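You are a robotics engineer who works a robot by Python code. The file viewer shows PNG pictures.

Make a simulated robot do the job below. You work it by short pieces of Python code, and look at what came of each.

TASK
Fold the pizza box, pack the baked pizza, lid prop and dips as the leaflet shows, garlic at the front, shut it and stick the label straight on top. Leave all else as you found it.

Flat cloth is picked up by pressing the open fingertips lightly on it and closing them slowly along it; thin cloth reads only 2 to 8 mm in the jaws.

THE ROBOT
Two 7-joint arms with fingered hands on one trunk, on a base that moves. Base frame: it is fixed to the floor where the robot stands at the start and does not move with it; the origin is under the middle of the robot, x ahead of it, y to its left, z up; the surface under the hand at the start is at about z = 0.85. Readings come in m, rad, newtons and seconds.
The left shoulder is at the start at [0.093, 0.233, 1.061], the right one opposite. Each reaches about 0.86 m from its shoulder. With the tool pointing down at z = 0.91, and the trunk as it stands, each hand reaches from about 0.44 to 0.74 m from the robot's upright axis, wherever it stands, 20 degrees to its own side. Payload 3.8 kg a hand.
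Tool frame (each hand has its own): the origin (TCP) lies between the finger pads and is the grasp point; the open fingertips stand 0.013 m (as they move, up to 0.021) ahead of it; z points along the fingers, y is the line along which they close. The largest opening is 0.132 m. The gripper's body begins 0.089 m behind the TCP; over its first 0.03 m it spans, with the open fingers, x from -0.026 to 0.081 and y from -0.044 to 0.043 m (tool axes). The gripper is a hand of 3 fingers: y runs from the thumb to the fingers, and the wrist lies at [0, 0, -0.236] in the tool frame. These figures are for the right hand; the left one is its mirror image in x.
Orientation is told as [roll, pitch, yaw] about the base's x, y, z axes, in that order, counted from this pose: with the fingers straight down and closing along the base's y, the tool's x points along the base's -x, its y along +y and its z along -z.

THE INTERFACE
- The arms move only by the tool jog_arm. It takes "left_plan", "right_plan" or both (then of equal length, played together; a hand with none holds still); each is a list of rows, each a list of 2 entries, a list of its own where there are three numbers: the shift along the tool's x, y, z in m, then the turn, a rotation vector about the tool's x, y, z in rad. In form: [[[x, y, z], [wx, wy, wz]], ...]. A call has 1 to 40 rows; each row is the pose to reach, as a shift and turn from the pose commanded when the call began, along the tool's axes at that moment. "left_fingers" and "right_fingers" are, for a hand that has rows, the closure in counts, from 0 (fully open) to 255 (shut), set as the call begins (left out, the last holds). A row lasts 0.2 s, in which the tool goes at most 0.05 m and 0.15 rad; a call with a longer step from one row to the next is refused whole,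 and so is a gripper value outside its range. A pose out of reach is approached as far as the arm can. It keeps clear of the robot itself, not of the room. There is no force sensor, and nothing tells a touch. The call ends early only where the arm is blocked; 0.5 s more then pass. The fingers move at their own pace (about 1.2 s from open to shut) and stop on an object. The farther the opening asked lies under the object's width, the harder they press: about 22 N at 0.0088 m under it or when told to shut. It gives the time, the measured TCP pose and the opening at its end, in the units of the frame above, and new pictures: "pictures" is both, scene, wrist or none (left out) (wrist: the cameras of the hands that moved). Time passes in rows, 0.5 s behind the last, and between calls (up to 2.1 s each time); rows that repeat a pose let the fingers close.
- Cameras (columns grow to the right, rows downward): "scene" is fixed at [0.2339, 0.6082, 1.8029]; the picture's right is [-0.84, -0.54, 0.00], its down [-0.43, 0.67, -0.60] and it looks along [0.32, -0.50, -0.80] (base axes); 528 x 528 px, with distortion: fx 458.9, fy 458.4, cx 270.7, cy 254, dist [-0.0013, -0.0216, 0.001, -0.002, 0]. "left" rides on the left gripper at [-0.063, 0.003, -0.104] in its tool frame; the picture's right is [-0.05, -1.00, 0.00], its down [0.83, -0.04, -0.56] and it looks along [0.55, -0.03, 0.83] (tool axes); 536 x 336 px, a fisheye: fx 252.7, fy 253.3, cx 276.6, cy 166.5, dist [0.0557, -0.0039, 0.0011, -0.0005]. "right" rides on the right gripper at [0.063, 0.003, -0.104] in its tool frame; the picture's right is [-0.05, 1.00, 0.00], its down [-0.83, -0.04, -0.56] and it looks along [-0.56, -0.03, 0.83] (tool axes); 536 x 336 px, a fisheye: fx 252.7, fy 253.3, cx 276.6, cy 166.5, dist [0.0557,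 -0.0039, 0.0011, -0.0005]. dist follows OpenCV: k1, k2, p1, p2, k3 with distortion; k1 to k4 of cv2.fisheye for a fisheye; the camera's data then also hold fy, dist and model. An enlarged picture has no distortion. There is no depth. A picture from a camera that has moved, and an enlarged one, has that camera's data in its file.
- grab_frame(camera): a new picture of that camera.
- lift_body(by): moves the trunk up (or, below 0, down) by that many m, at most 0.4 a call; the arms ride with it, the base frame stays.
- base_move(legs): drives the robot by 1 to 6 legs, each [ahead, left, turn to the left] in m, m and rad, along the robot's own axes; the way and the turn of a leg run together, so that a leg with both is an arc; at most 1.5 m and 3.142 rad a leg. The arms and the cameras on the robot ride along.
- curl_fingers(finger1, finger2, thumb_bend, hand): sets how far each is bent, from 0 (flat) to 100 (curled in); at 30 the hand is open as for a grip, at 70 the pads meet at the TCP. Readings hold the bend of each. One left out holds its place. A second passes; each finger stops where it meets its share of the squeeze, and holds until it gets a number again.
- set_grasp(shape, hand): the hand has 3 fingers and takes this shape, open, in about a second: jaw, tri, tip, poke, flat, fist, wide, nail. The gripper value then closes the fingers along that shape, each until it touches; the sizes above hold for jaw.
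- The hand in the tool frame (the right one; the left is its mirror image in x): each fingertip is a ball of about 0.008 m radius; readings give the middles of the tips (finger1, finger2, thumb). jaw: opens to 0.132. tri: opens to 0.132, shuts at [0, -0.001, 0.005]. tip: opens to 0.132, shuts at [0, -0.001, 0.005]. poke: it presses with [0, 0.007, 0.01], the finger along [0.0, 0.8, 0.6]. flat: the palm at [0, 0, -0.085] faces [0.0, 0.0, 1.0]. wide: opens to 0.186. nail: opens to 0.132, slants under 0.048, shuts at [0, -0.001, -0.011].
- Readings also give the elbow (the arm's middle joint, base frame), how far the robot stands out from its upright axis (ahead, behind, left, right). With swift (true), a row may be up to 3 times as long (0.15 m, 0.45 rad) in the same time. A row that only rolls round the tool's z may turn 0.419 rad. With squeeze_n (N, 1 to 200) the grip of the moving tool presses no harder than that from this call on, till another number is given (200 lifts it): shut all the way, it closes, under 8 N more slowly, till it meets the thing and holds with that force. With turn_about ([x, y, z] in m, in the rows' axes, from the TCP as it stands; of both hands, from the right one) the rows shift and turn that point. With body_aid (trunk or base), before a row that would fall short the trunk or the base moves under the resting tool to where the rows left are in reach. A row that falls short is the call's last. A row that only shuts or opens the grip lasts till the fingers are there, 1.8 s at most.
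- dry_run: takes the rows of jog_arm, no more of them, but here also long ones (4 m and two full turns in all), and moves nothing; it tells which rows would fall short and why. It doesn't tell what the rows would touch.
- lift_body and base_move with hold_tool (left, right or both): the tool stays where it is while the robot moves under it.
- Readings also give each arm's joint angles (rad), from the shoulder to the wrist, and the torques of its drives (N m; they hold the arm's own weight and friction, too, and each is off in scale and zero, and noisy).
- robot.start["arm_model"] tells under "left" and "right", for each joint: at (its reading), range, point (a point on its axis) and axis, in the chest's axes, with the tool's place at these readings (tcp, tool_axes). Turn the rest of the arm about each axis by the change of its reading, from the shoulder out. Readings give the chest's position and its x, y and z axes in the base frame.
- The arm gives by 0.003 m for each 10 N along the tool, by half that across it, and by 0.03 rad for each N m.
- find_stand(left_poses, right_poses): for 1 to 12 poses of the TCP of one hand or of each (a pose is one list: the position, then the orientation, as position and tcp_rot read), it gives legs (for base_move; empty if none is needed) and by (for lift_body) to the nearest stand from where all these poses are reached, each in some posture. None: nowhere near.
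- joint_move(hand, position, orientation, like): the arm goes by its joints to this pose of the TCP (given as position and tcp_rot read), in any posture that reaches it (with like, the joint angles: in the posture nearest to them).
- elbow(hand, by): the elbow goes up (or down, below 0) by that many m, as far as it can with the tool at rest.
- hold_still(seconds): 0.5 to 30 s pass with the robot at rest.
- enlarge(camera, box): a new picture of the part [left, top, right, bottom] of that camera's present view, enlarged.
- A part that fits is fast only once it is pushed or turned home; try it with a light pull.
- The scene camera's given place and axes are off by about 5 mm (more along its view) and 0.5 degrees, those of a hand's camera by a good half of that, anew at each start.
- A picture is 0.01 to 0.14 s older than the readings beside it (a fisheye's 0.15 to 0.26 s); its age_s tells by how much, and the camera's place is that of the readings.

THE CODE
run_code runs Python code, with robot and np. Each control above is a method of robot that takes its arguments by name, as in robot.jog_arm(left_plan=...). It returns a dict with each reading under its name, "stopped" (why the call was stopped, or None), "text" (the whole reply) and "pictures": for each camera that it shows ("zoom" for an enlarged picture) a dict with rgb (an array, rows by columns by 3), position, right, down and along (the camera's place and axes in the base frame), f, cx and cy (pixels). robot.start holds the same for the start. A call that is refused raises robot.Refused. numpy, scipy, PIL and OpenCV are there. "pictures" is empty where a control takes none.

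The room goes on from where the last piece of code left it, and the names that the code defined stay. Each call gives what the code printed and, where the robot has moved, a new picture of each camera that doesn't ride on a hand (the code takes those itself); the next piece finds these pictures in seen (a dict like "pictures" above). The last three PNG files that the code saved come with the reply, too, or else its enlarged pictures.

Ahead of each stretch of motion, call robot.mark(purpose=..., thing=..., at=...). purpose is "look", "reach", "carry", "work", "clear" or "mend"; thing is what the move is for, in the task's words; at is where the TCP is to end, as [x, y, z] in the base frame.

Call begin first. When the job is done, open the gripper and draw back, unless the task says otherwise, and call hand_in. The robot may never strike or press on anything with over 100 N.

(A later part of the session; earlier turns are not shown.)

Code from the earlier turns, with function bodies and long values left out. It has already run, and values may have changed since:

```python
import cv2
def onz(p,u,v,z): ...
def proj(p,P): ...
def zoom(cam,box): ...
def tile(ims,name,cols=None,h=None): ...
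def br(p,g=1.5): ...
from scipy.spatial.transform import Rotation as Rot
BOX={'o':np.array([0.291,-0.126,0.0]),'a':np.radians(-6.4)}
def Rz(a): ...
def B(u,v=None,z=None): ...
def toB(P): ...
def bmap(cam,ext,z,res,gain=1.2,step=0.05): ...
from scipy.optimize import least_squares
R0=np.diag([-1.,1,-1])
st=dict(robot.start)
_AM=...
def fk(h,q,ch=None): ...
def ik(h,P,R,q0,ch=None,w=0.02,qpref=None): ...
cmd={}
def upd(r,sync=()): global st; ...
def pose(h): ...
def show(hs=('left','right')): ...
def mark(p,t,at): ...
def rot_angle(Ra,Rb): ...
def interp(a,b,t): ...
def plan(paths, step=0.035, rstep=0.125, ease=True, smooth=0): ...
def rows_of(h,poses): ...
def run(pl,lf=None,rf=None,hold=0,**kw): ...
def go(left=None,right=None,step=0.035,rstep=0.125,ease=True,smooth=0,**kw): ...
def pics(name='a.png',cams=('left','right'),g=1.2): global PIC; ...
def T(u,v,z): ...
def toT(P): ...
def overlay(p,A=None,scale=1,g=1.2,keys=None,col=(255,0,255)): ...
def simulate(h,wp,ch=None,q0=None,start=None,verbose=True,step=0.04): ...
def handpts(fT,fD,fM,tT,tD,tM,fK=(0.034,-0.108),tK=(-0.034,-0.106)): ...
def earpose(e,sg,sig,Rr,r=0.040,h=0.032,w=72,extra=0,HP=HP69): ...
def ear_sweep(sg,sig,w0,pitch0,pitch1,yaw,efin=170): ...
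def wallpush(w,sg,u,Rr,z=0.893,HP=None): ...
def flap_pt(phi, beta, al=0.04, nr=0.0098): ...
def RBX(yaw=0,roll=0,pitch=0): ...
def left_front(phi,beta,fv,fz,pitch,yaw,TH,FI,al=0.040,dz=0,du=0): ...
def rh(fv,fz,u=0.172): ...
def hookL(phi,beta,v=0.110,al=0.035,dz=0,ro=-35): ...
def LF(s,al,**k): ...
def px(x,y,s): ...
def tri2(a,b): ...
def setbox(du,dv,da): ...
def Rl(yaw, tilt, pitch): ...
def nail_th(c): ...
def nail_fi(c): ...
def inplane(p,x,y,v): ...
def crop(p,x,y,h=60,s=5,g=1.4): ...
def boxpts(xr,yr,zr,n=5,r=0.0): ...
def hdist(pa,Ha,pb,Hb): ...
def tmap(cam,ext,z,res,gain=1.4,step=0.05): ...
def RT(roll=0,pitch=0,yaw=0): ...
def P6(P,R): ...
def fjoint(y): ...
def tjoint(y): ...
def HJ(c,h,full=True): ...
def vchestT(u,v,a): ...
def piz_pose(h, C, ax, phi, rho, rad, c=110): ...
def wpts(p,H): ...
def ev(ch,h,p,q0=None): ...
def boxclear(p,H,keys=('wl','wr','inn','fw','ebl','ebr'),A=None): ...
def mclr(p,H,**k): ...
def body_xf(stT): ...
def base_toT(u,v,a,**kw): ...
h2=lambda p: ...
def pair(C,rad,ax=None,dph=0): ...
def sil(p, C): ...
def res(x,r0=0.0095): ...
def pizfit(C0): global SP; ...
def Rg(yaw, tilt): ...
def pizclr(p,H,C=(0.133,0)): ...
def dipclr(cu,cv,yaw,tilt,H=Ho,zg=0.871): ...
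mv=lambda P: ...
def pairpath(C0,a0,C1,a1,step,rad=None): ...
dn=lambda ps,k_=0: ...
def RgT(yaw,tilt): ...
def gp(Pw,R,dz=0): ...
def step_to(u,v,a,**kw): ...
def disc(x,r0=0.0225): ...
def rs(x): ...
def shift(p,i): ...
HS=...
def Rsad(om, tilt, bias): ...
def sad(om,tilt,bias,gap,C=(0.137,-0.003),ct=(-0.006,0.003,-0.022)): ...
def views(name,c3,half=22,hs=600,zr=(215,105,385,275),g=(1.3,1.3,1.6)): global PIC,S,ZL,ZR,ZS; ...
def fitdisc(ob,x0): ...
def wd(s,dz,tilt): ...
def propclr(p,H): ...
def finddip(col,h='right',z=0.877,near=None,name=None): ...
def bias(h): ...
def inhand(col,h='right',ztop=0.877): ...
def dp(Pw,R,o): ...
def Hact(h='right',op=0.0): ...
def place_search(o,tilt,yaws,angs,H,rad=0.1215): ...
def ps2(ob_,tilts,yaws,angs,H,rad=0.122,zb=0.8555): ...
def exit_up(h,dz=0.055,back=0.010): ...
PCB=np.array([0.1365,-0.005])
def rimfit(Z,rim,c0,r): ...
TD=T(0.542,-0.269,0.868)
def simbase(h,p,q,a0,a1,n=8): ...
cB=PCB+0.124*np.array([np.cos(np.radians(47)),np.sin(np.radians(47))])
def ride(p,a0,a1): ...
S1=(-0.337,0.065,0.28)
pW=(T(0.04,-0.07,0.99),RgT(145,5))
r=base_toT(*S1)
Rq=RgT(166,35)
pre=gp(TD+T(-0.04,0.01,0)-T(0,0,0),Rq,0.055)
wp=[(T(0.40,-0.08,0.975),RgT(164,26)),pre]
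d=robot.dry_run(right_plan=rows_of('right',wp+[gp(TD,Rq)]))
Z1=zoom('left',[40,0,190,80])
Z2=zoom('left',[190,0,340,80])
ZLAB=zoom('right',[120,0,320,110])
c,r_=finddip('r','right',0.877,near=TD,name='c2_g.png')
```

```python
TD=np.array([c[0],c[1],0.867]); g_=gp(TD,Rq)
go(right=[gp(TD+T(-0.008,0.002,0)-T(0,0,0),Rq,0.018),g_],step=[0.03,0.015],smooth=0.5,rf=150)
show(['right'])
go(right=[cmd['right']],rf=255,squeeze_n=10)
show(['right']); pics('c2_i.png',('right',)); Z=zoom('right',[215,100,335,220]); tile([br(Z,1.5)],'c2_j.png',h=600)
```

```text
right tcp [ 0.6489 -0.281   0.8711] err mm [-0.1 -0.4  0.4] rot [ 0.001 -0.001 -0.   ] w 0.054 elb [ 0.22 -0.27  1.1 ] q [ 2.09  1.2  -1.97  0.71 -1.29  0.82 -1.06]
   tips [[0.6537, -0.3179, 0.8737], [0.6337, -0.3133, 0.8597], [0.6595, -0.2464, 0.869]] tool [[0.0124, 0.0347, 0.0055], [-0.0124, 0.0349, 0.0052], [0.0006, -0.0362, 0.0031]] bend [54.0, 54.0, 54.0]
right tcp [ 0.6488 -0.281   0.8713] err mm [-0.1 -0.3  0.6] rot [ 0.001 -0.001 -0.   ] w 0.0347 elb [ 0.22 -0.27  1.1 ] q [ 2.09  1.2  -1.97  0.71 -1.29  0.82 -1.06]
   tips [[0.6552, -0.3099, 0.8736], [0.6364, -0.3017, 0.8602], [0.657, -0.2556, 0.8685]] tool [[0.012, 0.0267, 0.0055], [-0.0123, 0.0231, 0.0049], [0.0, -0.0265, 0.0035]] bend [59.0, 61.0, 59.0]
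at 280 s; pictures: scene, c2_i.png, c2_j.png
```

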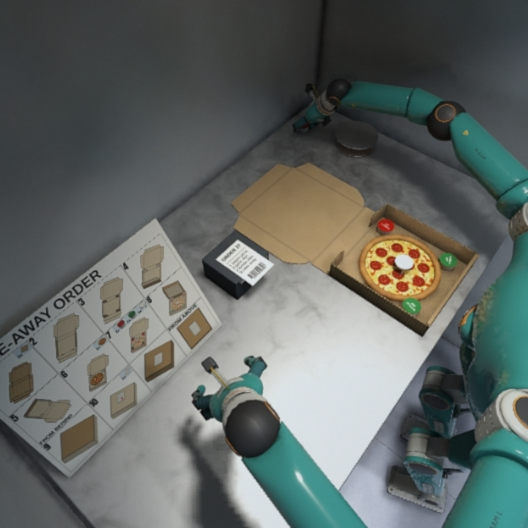

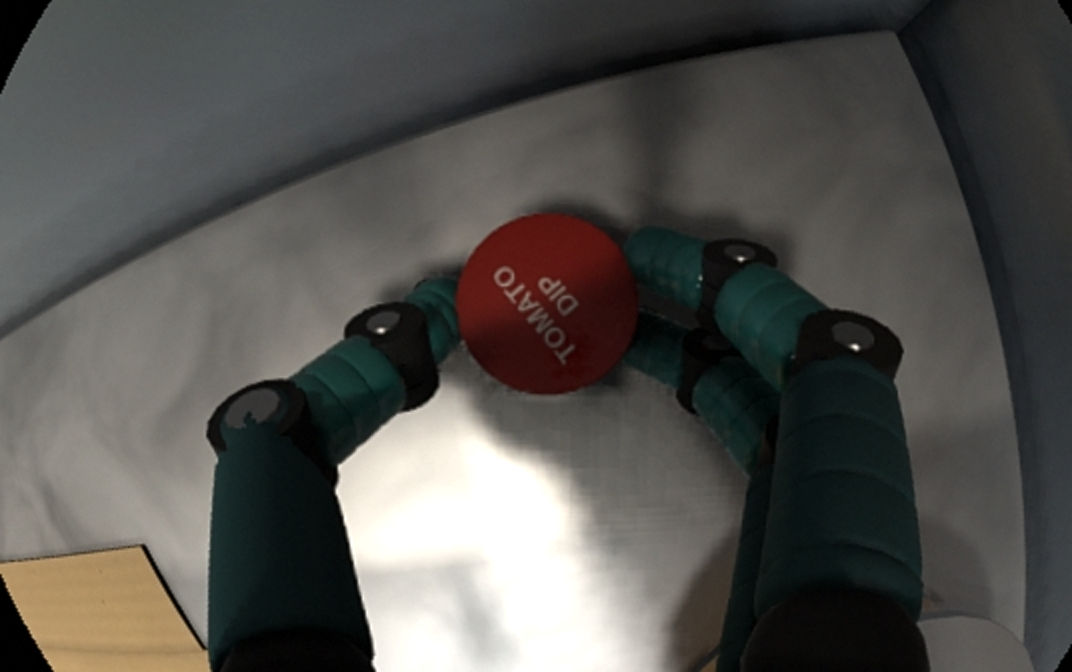

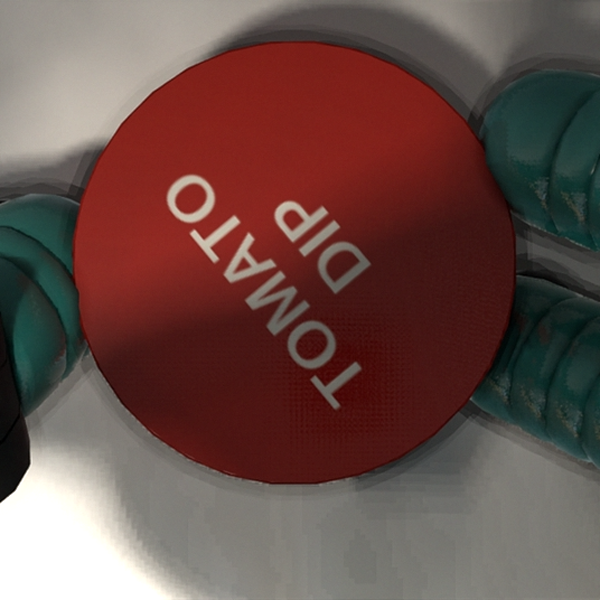

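```python
def rim_auto(Z,col):
    im=cv2.GaussianBlur(Z['rgb'].astype(float),(0,0),1.0)
    m=((im[...,0]>1.9*im[...,1])&(im[...,0]>1.9*im[...,2])).astype(np.uint8)
    cn=max(cv2.findContours(m,cv2.RETR_EXTERNAL,cv2.CHAIN_APPROX_NONE)[0],key=cv2.contourArea)
    return cv2.convexHull(cn)[:,0].astype(float)
hull=rim_auto(Z,'r'); P,R=pose('right')
Q=onz(Z,hull[:,0],hull[:,1],0.877); s_=least_squares(lambda x:np.hypot(Q[:,0]-x[0],Q[:,1]-x[1])-x[2],[*Q[:,:2].mean(0),0.02]); print(s_.x[2],np.std(s_.fun),toT([*s_.x[:2],0.877]).round(4))
oB=R.T@(np.array([*s_.x[:2],0.877])-P); obot=oB+R.T@np.array([0,0,-0.027]); print(oB.round(4),obot.round(4)); hull0=hull
S1=(-0.336,0.065,0.282); S2=(-0.375,0.10,-0.15)
pM=(T(0.36,0.09,0.98),RgT(215,35))
pL=(T(0.0,0.47,1.0),cmd['left'][1])
print(toT(ride(pL,S1,S2)[0]).round(3),toT(ride(pM,S1,S2)[0]).round(3))
mark('carry','tomato dip',dp(B(*cB,0.854),Rg(225,35),obot)[0])
P0,R_=cmd['right']; L0=cmd['left']
go(right=[(P0+[-0.004,0.002,0.035],R_),(P0+np.array([-0.03,0.04,0.075]),R_),pM],left=[interp(L0,pL,0.1),interp(L0,pL,0.3),pL],step=[0.02,0.035,0.045],smooth=0.7)
r=base_toT(*S2); print(r['stopped']); show()
Z=zoom('right',[215,100,335,220]); hull=rim_auto(Z,'r'); print(hull0.min(0),hull0.max(0),hull.min(0),hull.max(0))
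```

```text
0.021149992631164977 7.337894450312095e-05 [ 0.5433 -0.2714  0.877 ]
[ 0.0047 -0.0013 -0.0037] [-0.0108 -0.0012  0.0184]
[0.1   0.327 1.   ] [ 0.268 -0.169  0.98 ]
base [-0.266  0.088  0.   ] -0.154
baseT [-0.37   0.104  0.   ] -0.163
None
left tcp [0.201  0.3165 1.0012] err mm [0. 0. 0.] rot [0. 0. 0.] w 0.0798 elb [-0.12  0.61  1.15] q [ 2.09  2.19 -1.32  2.28 -1.01  0.99 -1.5 ]
   tips [[0.2406, 0.3448, 0.9944], [0.2242, 0.3541, 0.9807], [0.1721, 0.2781, 1.0075]] tool [[-0.0116, 0.0474, 0.0057], [0.0117, 0.047, 0.0053], [0.0005, -0.0483, 0.0039]] bend [46.0, 46.0, 46.0]
right tcp [ 0.3728 -0.1799  0.9809] err mm [0. 0. 0.] rot [0. 0. 0.] w 0.0307 elb [-0.01 -0.36  1.21] q [ 2.55  1.2  -1.94  1.62 -1.43  0.87 -0.95]
   tips [[0.3903, -0.2014, 0.9839], [0.3699, -0.2039, 0.9698], [0.3706, -0.158, 0.9771]] tool [[0.0126, 0.0244, 0.0052], [-0.0123, 0.0231, 0.0049], [-0.0006, -0.0219, 0.0042]] bend [61.0, 61.0, 61.0]
[63. 36.] [460. 431.] [71. 50.] [479. 447.]
at 286 s; pictures: scene, 1433_zoom.png
```

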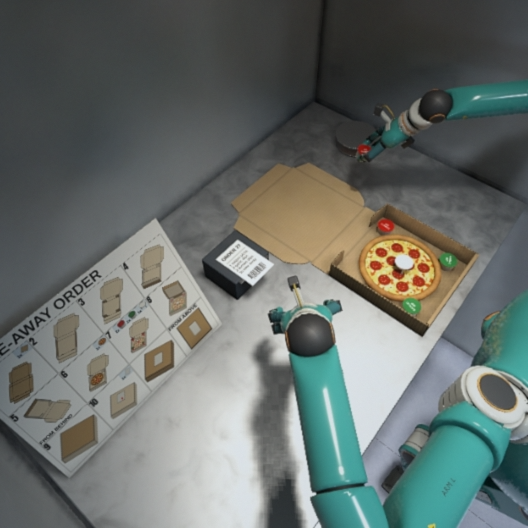

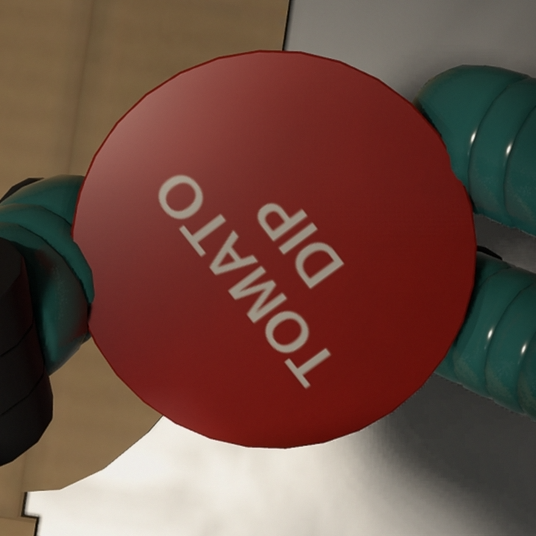

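```python
P,R=pose('right')
x,sd=rimfit(Z,hull,P+R@oB,0.0212); n=np.array([x[3],x[4],1.]); n/=np.linalg.norm(n); print(np.degrees(x[3:]).round(1),sd,(R.T@(x[:3]-P)).round(4))
oB=R.T@(x[:3]-P); obot=oB+R.T@np.array([0,0,-0.027]); print(obot.round(4))
ps2(obot,[35],range(215,240,2),[45,47,49],Hact('right',0.006),rad=0.124,zb=0.854)
Rp=Rg(225,35)
wp=[dp(B(cB[0]+0.01,cB[1]-0.02,0.93),Rp,obot),dp(B(*cB,0.905),Rp,obot),dp(B(*cB,0.878),Rp,obot)]
simulate('right',wp)
go(right=wp,step=[0.045,0.03,0.02],smooth=0.7)
show(['right']); pics('c2_k.png')
```

```text
[10.5 -1.9] 0.0001571827896153957 [ 0.007  -0.0022 -0.0059]
[-0.0085 -0.0022  0.0162]
45 [0.2242 0.0827] 35 (0.0029, 221, {'wl': 0.0167, 'ebl': 0.0035, 'piz': 0.0029})
47 [0.2211 0.0857] 35 (0.0044, 227, {'wl': 0.0163, 'ebl': 0.0044, 'piz': 0.0054})
49 [0.2179 0.0886] 35 (0.006, 231, {'wl': 0.0148, 'ebl': 0.006, 'piz': 0.0067})
   0 [ 2.6   0.97 -1.82  2.03 -1.54  0.71 -0.83] elbT [-0.08 -0.28  1.23] wrT [ 0.03 -0.02  1.14] e 0.0 0.0
   1 [ 2.57  0.9  -1.83  2.05 -1.67  0.69 -0.67] elbT [-0.07 -0.26  1.23] wrT [0.02 0.   1.12] e 0.0 0.0
   2 [ 2.52  0.87 -1.85  2.07 -1.78  0.67 -0.6 ] elbT [-0.06 -0.26  1.21] wrT [0.02 0.   1.09] e 0.0 0.0
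right min vT -0.348 err 0.0 margin 0.37 elb zmin 1.21
right tcp [0.2241 0.0841 0.8967] err mm [3.1 1.5 0.6] rot [ 0.003 -0.    -0.003] w 0.0307 elb [ 0.05 -0.27  1.21] q [ 2.54  0.87 -1.87  2.05 -1.76  0.66 -0.61]
   tips [[0.2495, 0.0765, 0.8987], [0.2352, 0.0626, 0.8856], [0.21, 0.101, 0.893]] tool [[0.0116, 0.0233, 0.0056], [-0.0123, 0.0231, 0.0049], [-0.0006, -0.0219, 0.0042]] bend [61.0, 61.0, 61.0]
at 289 s; pictures: scene, c2_k.png
```

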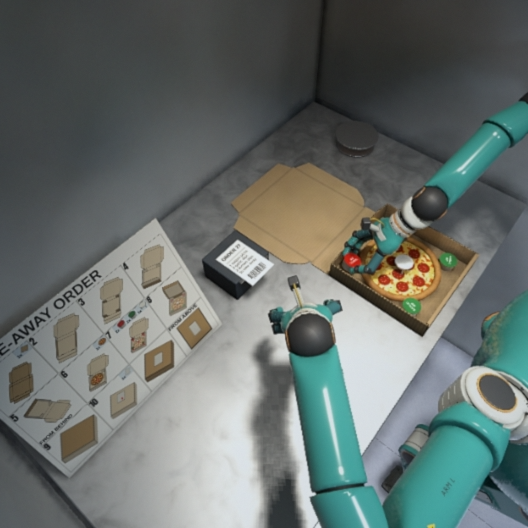

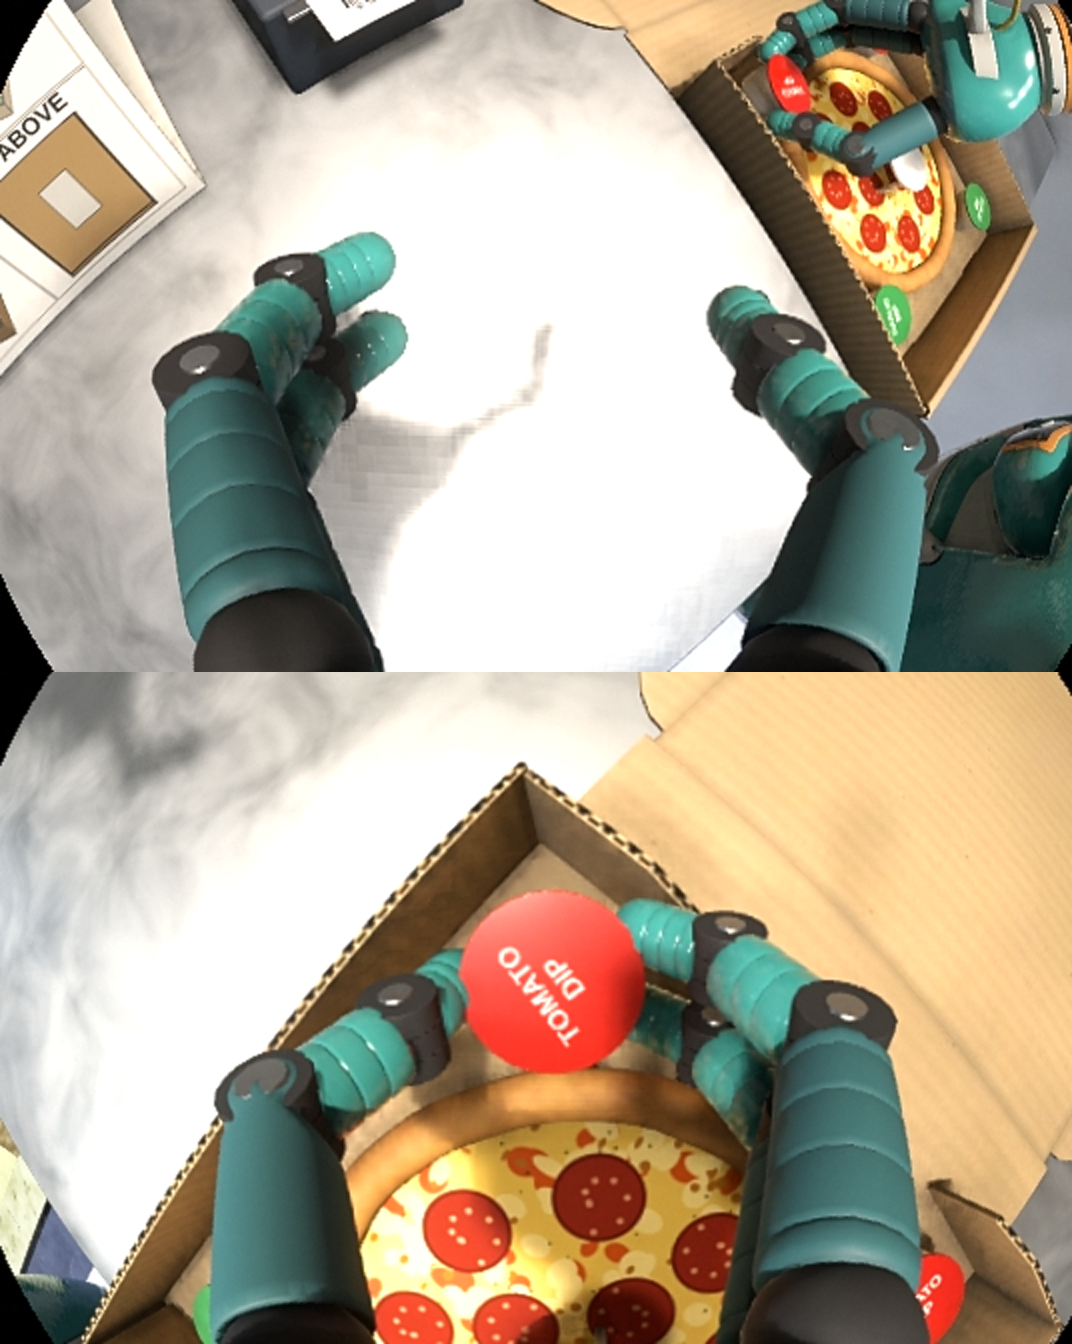

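```python
ZL=zoom('left',[360,0,460,100]); Z=zoom('right',[215,100,335,220]); hull=rim_auto(Z,'r'); P,R=pose('right')
x,sd=rimfit(Z,hull,P+R@oB,0.0212); print('R',toB(x[:3]).round(4),np.degrees(x[3:]).round(1),sd)
v=overlay(PIC['right'],scale=2,keys=['base','wl','ebl','ebr','bw']); 
an=np.linspace(0,2*np.pi,60); pc=proj(PIC['right'],np.array([B(PCB[0]+0.101*np.cos(a),PCB[1]+0.101*np.sin(a),0.862) for a in an]))*2
v=np.ascontiguousarray(v); cv2.polylines(v,[pc.astype(np.int32)],True,(0,0,255),1)
tile([v,br(ZL,1.1)],'c2_l.png',cols=1,h=672)
```

```text
R [0.2252 0.0834 0.9048] [7.6 1.8] 0.0001112700555799896
at 289 s; pictures: c2_l.png
```

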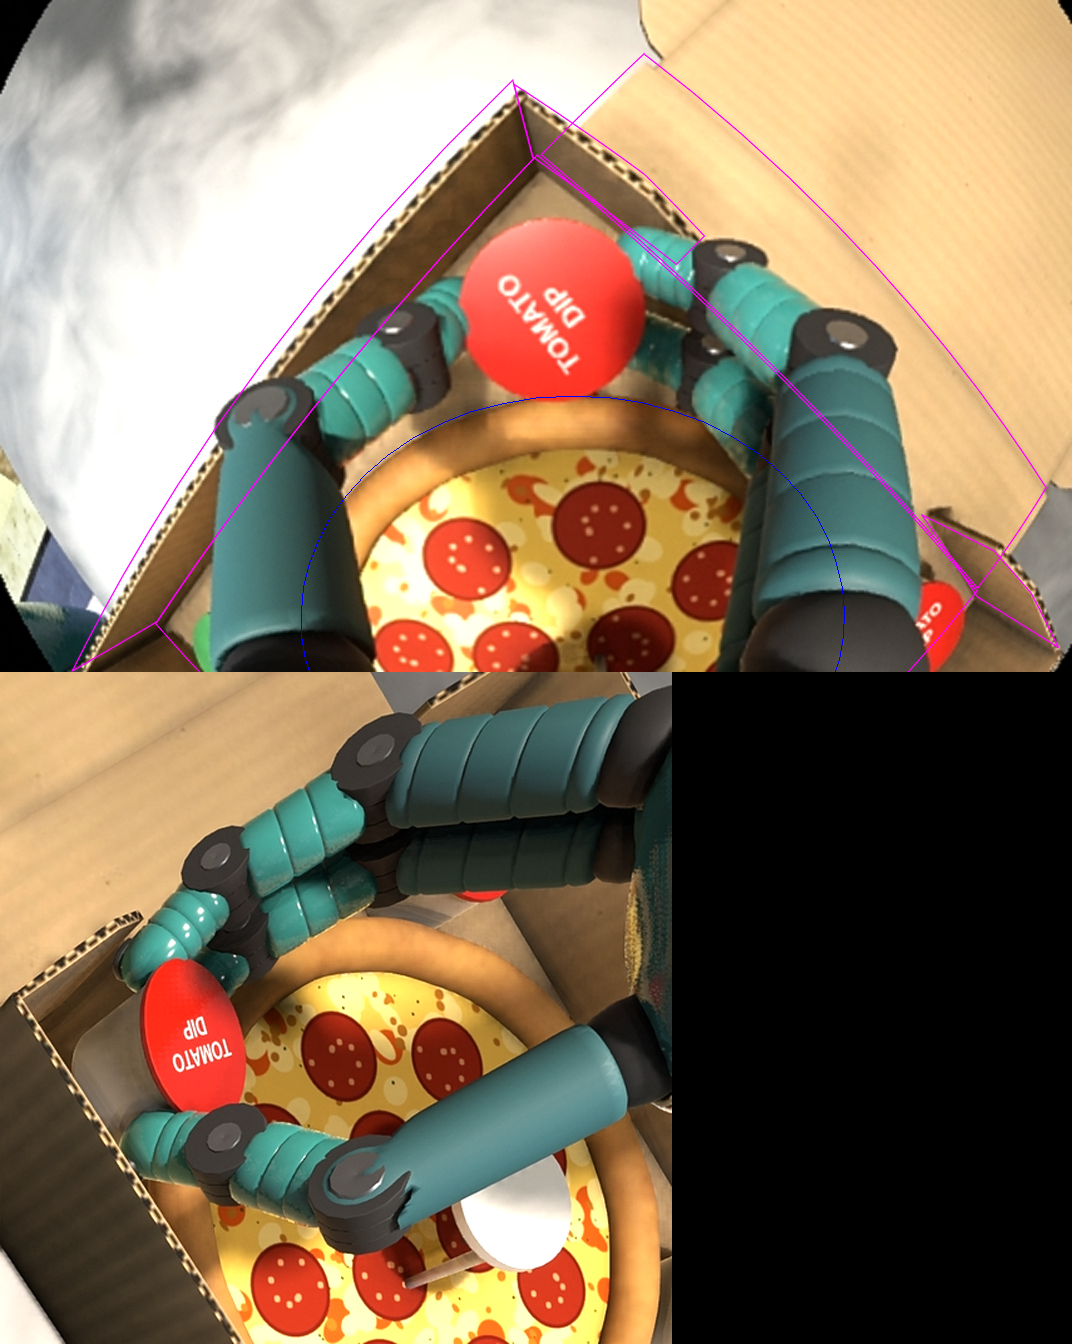

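```python
Rp=Rg(228,35); c2=cB+[-0.0035,0.004]
go(right=[dp(B(*c2,0.872),Rp,obot),dp(B(*c2,0.8545),Rp,obot)],step=[0.008,0.011])
show(['right'])
mark('clear','tomato dip',exit_up('right')[-1][0])
go(right=[cmd['right']],rf=172)
go(right=exit_up('right',0.06,0.012),step=[0.014,0.025])
show(['right']); pics('c2_m.png')
```

```text
right tcp [0.2214 0.0875 0.8725] err mm [ 3.7  0.9 -0.1] rot [-0.002 -0.006  0.002] w 0.0298 elb [ 0.06 -0.27  1.2 ] q [ 2.48  0.85 -1.87  2.05 -1.84  0.63 -0.62]
   tips [[0.2472, 0.0814, 0.8747], [0.2329, 0.0671, 0.8623], [0.2063, 0.104, 0.869]] tool [[0.0116, 0.0233, 0.0056], [-0.012, 0.0221, 0.0041], [-0.0001, -0.0223, 0.0041]] bend [61.0, 62.0, 61.0]
right tcp [0.2108 0.0798 0.932 ] err mm [ 1.2  2.2 -0.6] rot [-0.001  0.001 -0.   ] w 0.0429 elb [ 0.03 -0.28  1.23] q [ 2.59  0.93 -1.84  2.08 -1.61  0.66 -0.77]
   tips [[0.2409, 0.0703, 0.9348], [0.2275, 0.0546, 0.921], [0.1906, 0.1023, 0.9283]] tool [[0.0123, 0.0287, 0.0052], [-0.0125, 0.0293, 0.0047], [0.0005, -0.03, 0.0048]] bend [57.0, 57.0, 57.0]
at 293 s; pictures: scene, c2_m.png
```

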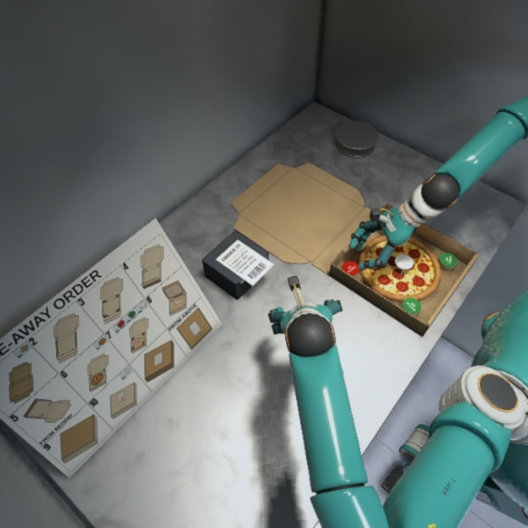

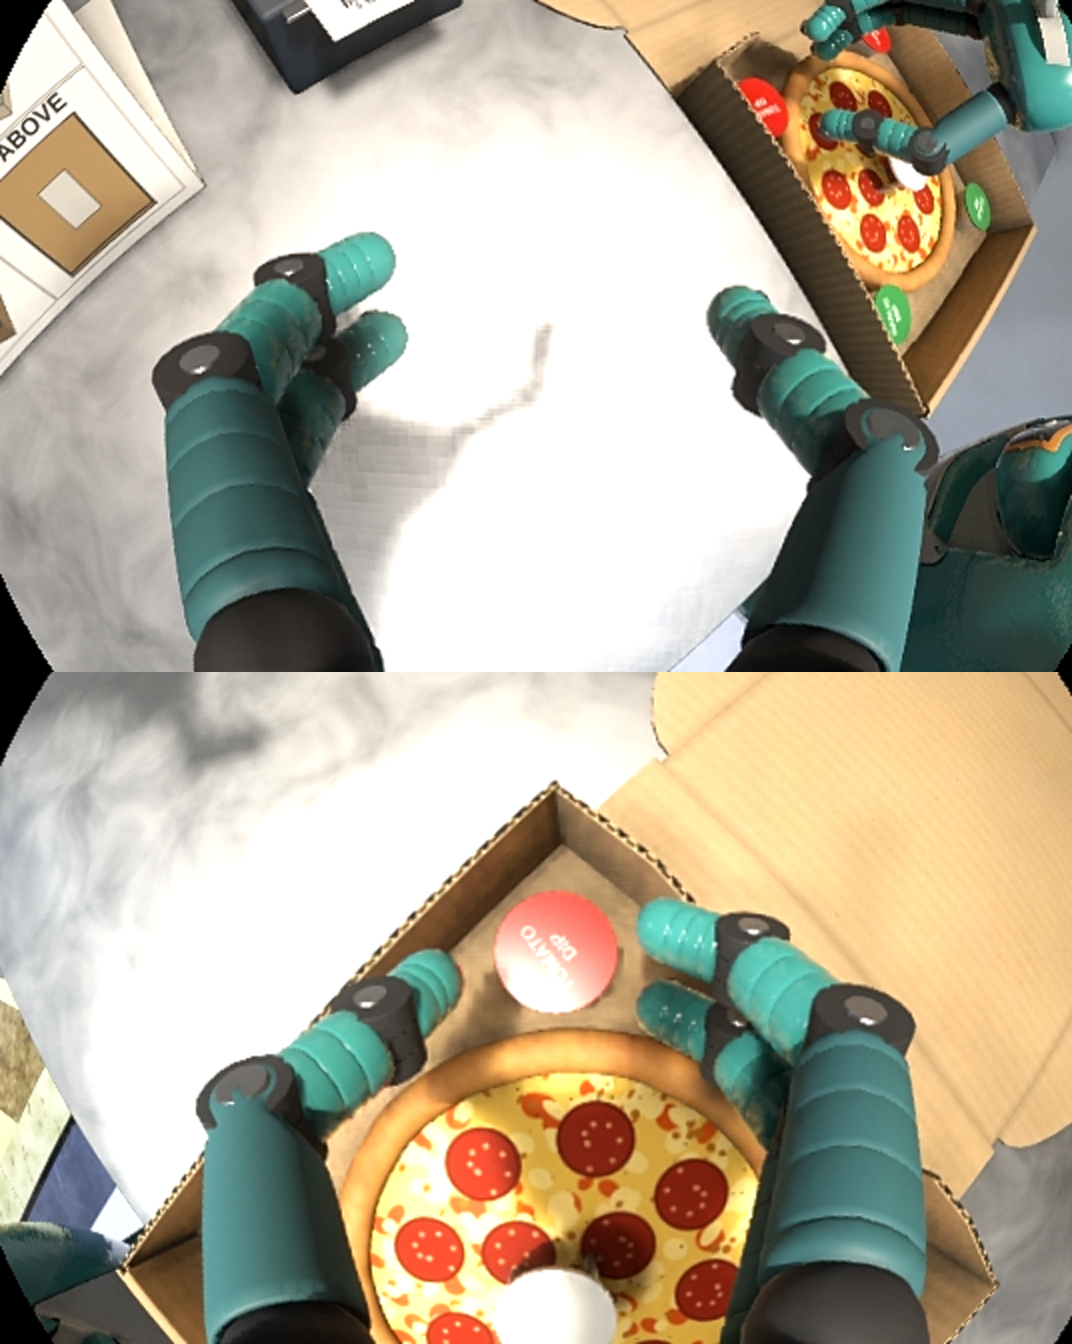

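```python
def Ry_(d): return Rot.from_euler('y',np.radians(d)).as_matrix()
def Rx_(d): return Rot.from_euler('x',np.radians(d)).as_matrix()
def LP(b,l,r,v,n):
    a=np.radians(b+l); hu=0.263+0.055*np.cos(np.radians(b)); hz=0.8515+0.055*np.sin(np.radians(b))
    return B(hu+r*np.cos(a)-n*np.sin(a),v,hz+r*np.sin(a)+n*np.cos(a))
def LR(al,rho,de,yaw): return Rz(BOX['a'])@Ry_(-al)@Rx_(rho)@Ry_(de)@Rz(np.radians(yaw))@R0
def ty(c): return 0.0738-0.000259*c
def FT(c,x=0): return np.array([x,ty(c),0.005])
def TT(c): return np.array([0,-ty(c)-0.001,0.004])
def Hf(c,h):
    H=handpts(*fjoint(ty(c)),*tjoint(ty(c)+0.001)); return np.vstack([H,HS[48:] if h=='right' else HS[48:]*[-1,1,1,1]])
def ptpose(Pw,R,o): return (np.array(Pw)-R@o,R)
CK=170
Rh=LR(0,35,-28,180)
hook0=ptpose(LP(0,0,0.125,-0.188,0.0135),Rh,FT(CK)); hook1=ptpose(LP(0,0,0.125,-0.151,0.0135),Rh,FT(CK))
print(toB(wpts(hook1,np.array([FT(CK,.012),FT(CK,-.012),TT(CK)]))).round(4))
Q=toB(wpts(hook0,Hf(CK,'right'))); print('stand clr',np.min(np.hypot(np.maximum(np.hypot(Q[:,0]-0.484,Q[:,1]+0.331)-0.06,0),np.maximum(Q[:,2]-0.888,0))-Hf(CK,'right')[:,3]))
def hk(al,r=0.125,v=-0.146,rho=40,de=None,n=-0.006):
    de=-28+al*43/70 if de is None else de
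    return ptpose(LP(0.57*al,0.43*al,r,v,n),LR(al,rho,de,180),FT(CK))
up=(hook0[0]+[0,0,0.05],hook0[1])
q=simulate('right',[(B(0.33,-0.06,0.97),interp(cmd['right'],up,0.5)[1]),up,hook0,hook1,hk(15),hk(35),hk(55),hk(75)])
RW=Rz(BOX['a'])@Rx_(-6)@Ry_(-12)@R0
pw=ptpose(B(0.155,-0.127,0.889),RW,np.array([0,0,0.0045]))
simulate('left',[(pw[0]+[0,0,0.06],RW),pw])
print(hdist(pw,Hf(215,'left'),hook1,Hf(CK,'right')),hdist(pw,Hf(215,'left'),hk(35),Hf(CK,'right')),hdist(pw,Hf(215,'left'),hk(55),Hf(CK,'right')))
im=bmap('right',(0.1,0.42,-0.2,0.2),0.853,0.0005); tile([im],'c2_n.png',h=700)
```

```text
[[ 0.4536 -0.1542  0.8696]
 [ 0.4324 -0.1478  0.8604]
 [ 0.4425 -0.1019  0.9004]]
stand clr 0.043820516966707024
   0 [ 2.39  1.18 -1.73  1.7  -1.13  0.74 -1.16] elbT [-0.1  -0.35  1.18] wrT [ 0.13 -0.16  1.15] e 0.0 0.0
   1 [ 2.14  1.07 -1.62  1.1  -0.82  0.85 -1.29] elbT [-0.07 -0.34  1.12] wrT [ 0.22 -0.27  1.11] e 0.0 0.0
   2 [ 2.06  1.05 -1.62  1.12 -0.82  0.76 -1.33] elbT [-0.07 -0.34  1.1 ] wrT [ 0.22 -0.27  1.06] e 0.0 0.0
   3 [ 2.09  1.01 -1.66  1.17 -0.86  0.7  -1.23] elbT [-0.06 -0.33  1.11] wrT [ 0.22 -0.24  1.06] e 0.0 0.0
   4 [ 2.    1.09 -1.52  1.24 -0.79  0.66 -1.45] elbT [-0.07 -0.35  1.09] wrT [ 0.21 -0.26  1.05] e 0.0 0.0
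   5 [ 2.02  1.21 -1.46  1.42 -0.83  0.62 -1.58] elbT [-0.1  -0.38  1.11] wrT [ 0.17 -0.27  1.09] e 0.0 0.0
   6 [ 2.06  1.36 -1.45  1.64 -0.93  0.55 -1.64] elbT [-0.14 -0.4   1.12] wrT [ 0.13 -0.27  1.12] e 0.0 0.0
   7 [ 2.13  1.52 -1.49  1.91 -1.16  0.45 -1.56] elbT [-0.18 -0.42  1.14] wrT [ 0.07 -0.26  1.13] e 0.0 0.0
right min vT -0.424 err 0.0 margin 0.41 elb zmin 1.09
   0 [ 2.45  0.42 -1.39  1.52 -1.43  1.48  0.23] elbT [0.04 0.21 1.18] wrT [-0.   -0.09  1.18] e 0.0 0.0
   1 [ 2.36  0.4  -1.46  1.58 -1.52  1.4   0.29] elbT [0.04 0.21 1.15] wrT [-0.   -0.09  1.12] e 0.0 0.0
left min vT -0.089 err 0.0 margin 0.1 elb zmin 1.15
(np.float64(0.1224), array([-0.081, -0.02 , -0.089]), array([-0.055, -0.015, -0.135])) (np.float64(0.0957), array([-0.081, -0.02 , -0.089]), array([-0.055, -0.015, -0.135])) (np.float64(0.0655), array([-0.081, -0.02 , -0.125]), array([-0.028, -0.046, -0.112]))
at 293 s; pictures: c2_n.png
```

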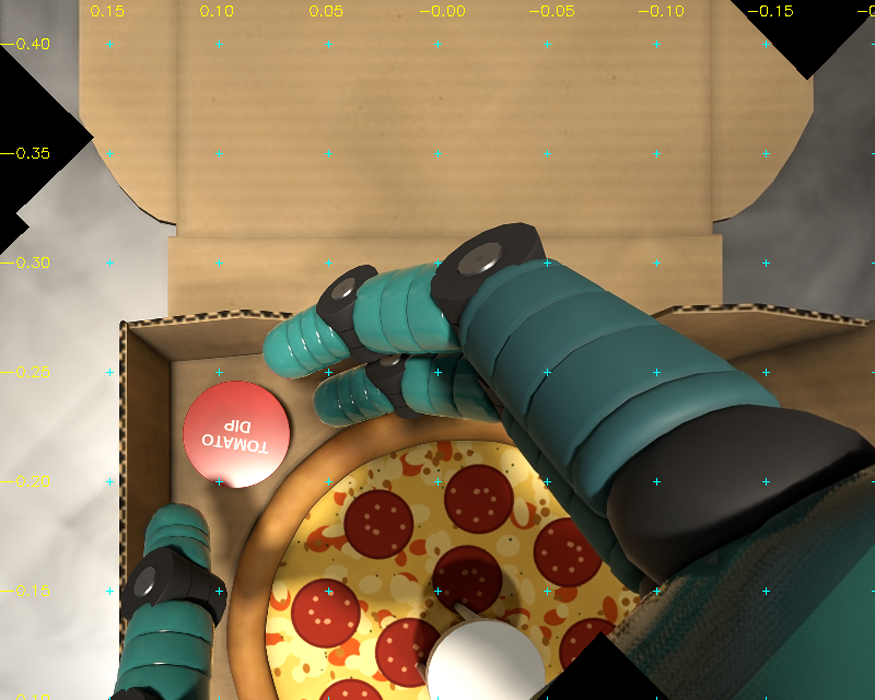

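```python
def swivel(h,p,q,ch=None,dz=0.1,n=20):
    out=[]
    for i in range(n):
        z0=fk(h,q,ch)[2][3][2]; m=_AM[h]
        def f(x):
            pp,Rr,pts,_=fk(h,x,ch); return np.concatenate([(pp-p[0])*10,Rot.from_matrix(Rr@p[1].T).as_rotvec()*2,[(pts[3][2]-z0-dz/n)*1.0],0.002*(x-q)])
        q=least_squares(f,np.clip(q,m['rng'][:,0]+.051,m['rng'][:,1]-.051),bounds=(m['rng'][:,0]+.05,m['rng'][:,1]-.05)).x
    return q
qR=np.array(st['right_joint angles']); qL=np.array(st['left_joint angles'])
print('now',toT(fk('right',qR)[2][3]).round(3),toT(st['right_elbow']).round(3))
for dz in (0.05,0.08,0.11):
    q1=swivel('right',cmd['right'],qR,dz=dz); print(dz,q1.round(2),toT(fk('right',q1)[2][3]).round(3))
    simulate('right',[(B(0.33,-0.06,0.97),interp(cmd['right'],up,0.5)[1]),up,hook0,hook1,hk(15),hk(35,rho=35),hk(55,rho=28),hk(75,rho=22)],q0=q1,verbose=dz==0.08)
d=robot.dry_run(right_plan=rows_of('right',[(B(0.33,-0.06,0.97),interp(cmd['right'],up,0.5)[1]),up,hook0,hook1,hk(15),hk(35),hk(55),hk(75)])); print(d['text'][:800]); print(d.keys())
```

```text
now [-0.076 -0.271  1.234] [-0.077 -0.27   1.232]
0.05 [ 2.82  0.85 -2.12  2.08 -1.5   0.43 -0.77] [-0.099 -0.237  1.284]
right min vT -0.394 err 0.0 margin 0.21 elb zmin 1.11
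0.08 [ 2.92  0.79 -2.25  2.08 -1.41  0.31 -0.81] [-0.112 -0.214  1.305]
   0 [ 2.58  1.14 -2.01  1.69 -0.92  0.61 -1.28] elbT [-0.11 -0.33  1.22] wrT [ 0.13 -0.16  1.15] e 0.0 0.0
   1 [ 2.26  1.05 -1.86  1.1  -0.61  0.78 -1.39] elbT [-0.07 -0.33  1.15] wrT [ 0.22 -0.27  1.11] e 0.0 0.0
   2 [ 2.17  1.04 -1.85  1.12 -0.6   0.7  -1.44] elbT [-0.06 -0.33  1.12] wrT [ 0.22 -0.27  1.06] e 0.0 0.0
   3 [ 2.21  0.99 -1.89  1.17 -0.62  0.63 -1.35] elbT [-0.06 -0.32  1.13] wrT [ 0.22 -0.24  1.06] e 0.0 0.0
   4 [ 2.12  1.08 -1.73  1.24 -0.57  0.6  -1.57] elbT [-0.07 -0.34  1.12] wrT [ 0.21 -0.26  1.05] e 0.0 0.0
   5 [ 2.26  1.2  -1.81  1.47 -0.73  0.49 -1.56] elbT [-0.1  -0.36  1.15] wrT [ 0.17 -0.25  1.1 ] e 0.0 0.0
   6 [ 2.64  1.25 -2.2   1.76 -1.06  0.25 -1.25] elbT [-0.14 -0.36  1.22] wrT [ 0.11 -0.22  1.13] e 0.0 0.0
   7 [ 2.62  1.41 -2.03  2.06 -2.07  0.47 -0.39] elbT [-0.17 -0.39  1.21] wrT [ 0.04 -0.19  1.14] e 0.0 0.0
right min vT -0.389 err 0.0 margin 0.13 elb zmin 1.12
0.11 [ 2.92  0.79 -2.25  2.08 -1.41  0.31 -0.81] [-0.112 -0.214  1.305]
right min vT -0.389 err 0.0 margin 0.13 elb zmin 1.12
every row is in reach
right fingertips at the last pose, as now bent (base frame): [[0.517, -0.282, 1.019], [0.506, -0.287, 0.998], [0.48, -0.235, 1.018]]
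dict_keys(['stopped', 'text', 'every row is in reach', 'right fingertips at the last pose, as now bent (base frame)', 'pictures'])
at 293 s; pictures: scene
```

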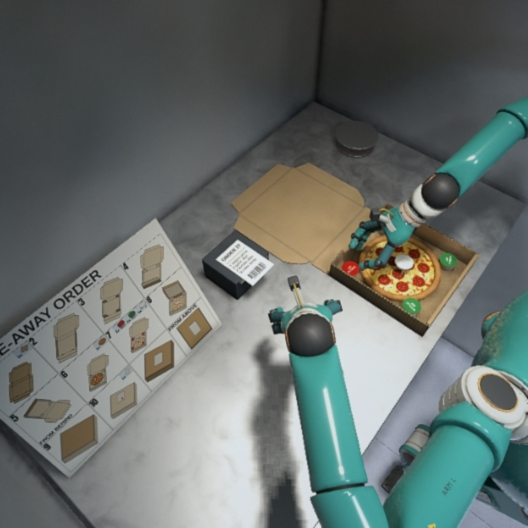

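```python
def simq(h,wp,ch,q0,start,step=0.06):
    q=np.array(q0); prev=start; mv=9; me=0; mm=9; m=_AM[h]['rng']; e4=9
    for w in wp:
        n=max(1,int(np.ceil(max(np.linalg.norm(w[0]-prev[0])/step,rot_angle(w[1],prev[1])/0.35))))
        for k in range(1,n+1):
            P,R=interp(prev,w,k/n); q,e,er,pts=ik(h,P,R,q,ch,0.01); mv=min(mv,toT(pts[3])[1]); me=max(me,e,er/10); mm=min(mm,np.min(np.minimum(q-m[:,0],m[:,1]-q))); e4=min(e4,q[3])
        prev=w
    return q,(round(float(mv),3),round(float(me),3),round(float(mm),2),round(float(e4),2))
def sidep(h,b,l,th,rho,r=0.13,d=0.036,de=15,c=CK,off=0):
    s=1 if h=='left' else -1; t=np.radians(th); k=0.0095+off
    return ptpose(LP(b,l,r,s*(0.122+d*np.cos(t)+k*np.sin(t)),d*np.sin(t)-k*np.cos(t)),LR(b+l,-s*rho,de,0 if h=='left' else 180),FT(c))
def frontp(b,l,th,de,v=0.02,d=0.036,c=CK,off=0,rho=0):
    t=np.radians(th); k=0.0095+off
    return ptpose(LP(b,l,0.254+d*np.cos(t)+k*np.sin(t),v,d*np.sin(t)-k*np.cos(t)),LR(b+l,rho,de,-90),FT(c))
RW=Rz(BOX['a'])@Rx_(-8)@Ry_(-22)@R0; pw=ptpose(B(0.145,-0.127,0.889),RW,np.array([0,0,0.0045]))
def seqs():
    Rw=[up,hook0,hook1,hk(15,rho=38),hk(35,rho=35),hk(55,rho=30),hk(72,rho=27),sidep('right',20,52,55,-17),sidep('right',20,52,120,15)]
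    Lw=[(pw[0]+[0,0,0.06],RW),pw,(pw[0]+[0,0,0.12],RW),frontp(35,37,0,35),frontp(0,72,55,-17),frontp(0,72,115,15),sidep('left',20,52,0,27),sidep('left',20,52,55,-17),sidep('left',20,52,120,15)]
    return Rw,Lw
Rw,Lw=seqs(); Sn=(-0.37,0.104,-0.163)
for S in [Sn,(-0.40,0.16,-0.1),(-0.43,0.14,0.0),(-0.42,0.18,0.0),(-0.40,0.18,-0.15),(-0.38,0.2,-0.25),(-0.45,0.12,0.1),(-0.44,0.12,-0.05),(-0.36,0.2,-0.35)]:
    ch=vchestT(*S); print(S,simq('right',Rw,ch,qR,ride(cmd['right'],Sn,S))[1],simq('left',Lw,ch,qL,ride(cmd['left'],Sn,S))[1])
```

```text
(-0.37, 0.104, -0.163) (-0.411, 0.0, 0.33, 1.11) (0.199, 0.0, 0.01, 1.22)
(-0.4, 0.16, -0.1) (-0.365, 0.0, 0.4, 0.85) (0.214, 0.0, 0.07, 0.63)
(-0.43, 0.14, 0.0) (-0.372, 0.0, 0.42, 0.83) (0.182, 0.007, 0.08, 0.19)
(-0.42, 0.18, 0.0) (-0.345, 0.0, 0.4, 0.79) (0.179, 0.014, 0.07, 0.19)
(-0.4, 0.18, -0.15) (-0.348, 0.0, 0.44, 0.65) (0.214, 0.0, 0.07, 0.61)
(-0.38, 0.2, -0.25) (-0.334, 0.0, 0.44, 0.48) (0.209, 0.0, 0.0, 0.88)
(-0.45, 0.12, 0.1) (-0.381, 0.0, 0.4, 0.89) (0.153, 0.019, 0.08, 0.19)
(-0.44, 0.12, -0.05) (-0.38, 0.0, 0.43, 0.67) (0.184, 0.002, 0.09, 0.19)
(-0.36, 0.2, -0.35) (-0.333, 0.0, 0.33, 0.37) (0.197, 0.0, 0.0, 1.15)
at 293 s; pictures: none, as the robot has not moved
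```

```python
mark('reach','lid side flap',hook0[0])
r=base_toT(-0.39,0.19,-0.17,hold_tool='both'); print(r['stopped'])
upd(robot.set_grasp(shape='jaw',hand='left'))
show()
up=(hook0[0]+[0,0,0.035],hook0[1]); pwu=(pw[0]+[0,0,0.045],RW)
wpR=[(B(0.30,-0.02,0.965),interp(cmd['right'],up,0.4)[1]),(B(0.41,-0.13,0.945),interp(cmd['right'],up,0.85)[1]),up]
wpL=[interp(cmd['left'],(pwu[0]+[0,0,0.05],RW),0.3),interp(cmd['left'],(pwu[0]+[0,0,0.04],RW),0.8),pwu]
pl=plan({'left':wpL,'right':wpR},0.045,0.14,True,0.8)
print(min(hdist(a,Hf(100,'left'),b,Hf(CK,'right'))[0] for a,b in zip(pl['left'],pl['right'])),len(pl['left']))
simulate('right',wpR); simulate('left',wpL+[pw])
```

```text
base [-0.29   0.169  0.   ] -0.158
baseT [-0.393  0.186  0.   ] -0.167
None
left tcp [0.2009 0.3169 1.0011] err mm [ 0.1  0.  -0.1] rot [ 0.001 -0.001  0.001] w 0.127 elb [-0.06  0.68  1.15] q [ 2.06  1.92 -1.2   2.31 -1.23  0.96 -1.11]
   tips [[0.2561, 0.3645, 0.991], [0.2405, 0.3753, 0.9748], [0.1558, 0.259, 1.0123]] tool [[-0.0127, 0.0724, 0.0043], [0.0122, 0.0741, 0.0054], [0.0009, -0.0741, 0.0039]] bend [30.0, 30.0, 32.0]
right tcp [0.212  0.0798 0.9329] err mm [0.1 0.1 0. ] rot [0. 0. 0.] w 0.0429 elb [-0.03 -0.27  1.21] q [ 2.54  1.16 -1.87  2.08 -1.46  0.66 -1.11]
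   tips [[0.2421, 0.0704, 0.9357], [0.2288, 0.0546, 0.9219], [0.1918, 0.1021, 0.9293]] tool [[0.0123, 0.0287, 0.0052], [-0.0125, 0.0293, 0.0047], [0.0005, -0.03, 0.0048]] bend [57.0, 57.0, 57.0]
0.1432 12
   0 [ 2.39  1.28 -1.77  1.71 -1.06  0.77 -1.39] elbT [-0.15 -0.29  1.18] wrT [ 0.1  -0.12  1.15] e 0.0 0.0
   1 [ 2.16  1.12 -1.65  1.03 -0.74  0.95 -1.56] elbT [-0.1  -0.26  1.13] wrT [ 0.2  -0.24  1.12] e 0.0 0.0
   2 [ 2.07  0.98 -1.61  0.69 -0.65  1.05 -1.62] elbT [-0.07 -0.24  1.1 ] wrT [ 0.22 -0.27  1.09] e 0.0 0.0
right min vT -0.287 err 0.0 margin 0.46 elb zmin 1.1
   0 [ 2.25  1.38 -1.22  2.32 -1.58  1.22 -0.28] elbT [-0.02  0.59  1.17] wrT [-0.01  0.29  1.19] e 0.0 0.0
   1 [ 2.47  0.51 -1.36  1.69 -1.62  1.46  0.23] elbT [0.02 0.32 1.19] wrT [-0.04  0.02  1.19] e 0.0 0.0
   2 [ 2.47  0.16 -1.41  1.25 -1.62  1.47  0.25] elbT [-0.02  0.22  1.16] wrT [-0.05 -0.08  1.16] e 0.0 0.0
   3 [ 2.41  0.14 -1.47  1.29 -1.68  1.41  0.3 ] elbT [-0.01  0.21  1.14] wrT [-0.05 -0.08  1.11] e 0.0 0.0
left min vT -0.082 err 0.0 margin 0.16 elb zmin 1.14
at 296 s; pictures: scene
```

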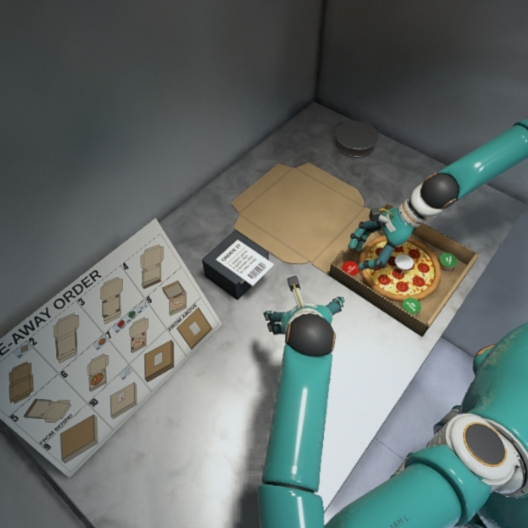

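```python
run(pl,lf=205,rf=CK); show(); pics('c2_o.png')
a=bmap('left',(0.02,0.32,-0.22,-0.02),0.9035,0.0004); b=bmap('right',(0.30,0.60,-0.24,-0.04),0.853,0.0004); tile([a,b],'c2_p.png',h=750)
```

```text
left tcp [ 0.1441 -0.1265  0.9377] err mm [ 0.8 -0.1 -0.4] rot [ 0.003  0.003 -0.   ] w 0.0261 elb [0.09 0.2  1.16] q [ 2.45  0.16 -1.39  1.25 -1.65  1.49  0.25]
   tips [[0.157, -0.106, 0.9351], [0.1344, -0.1084, 0.9258], [0.1449, -0.1489, 0.9373]] tool [[-0.0121, 0.0207, 0.0046], [0.0124, 0.0196, 0.0051], [0.0005, -0.0221, 0.0035]] bend [62.0, 63.0, 62.0]
right tcp [ 0.4385 -0.166   0.9211] err mm [-2.2  0.1  0.4] rot [-0.001 -0.005 -0.001] w 0.0431 elb [ 0.03 -0.26  1.09] q [ 2.07  1.   -1.59  0.73 -0.67  1.04 -1.6 ]
   tips [[0.451, -0.1913, 0.9054], [0.4298, -0.1843, 0.896], [0.4411, -0.1392, 0.935]] tool [[0.0117, 0.0297, 0.0045], [-0.0125, 0.0293, 0.0047], [0.0005, -0.03, 0.0048]] bend [57.0, 57.0, 57.0]
at 300 s; pictures: scene, c2_o.png, c2_p.png
```

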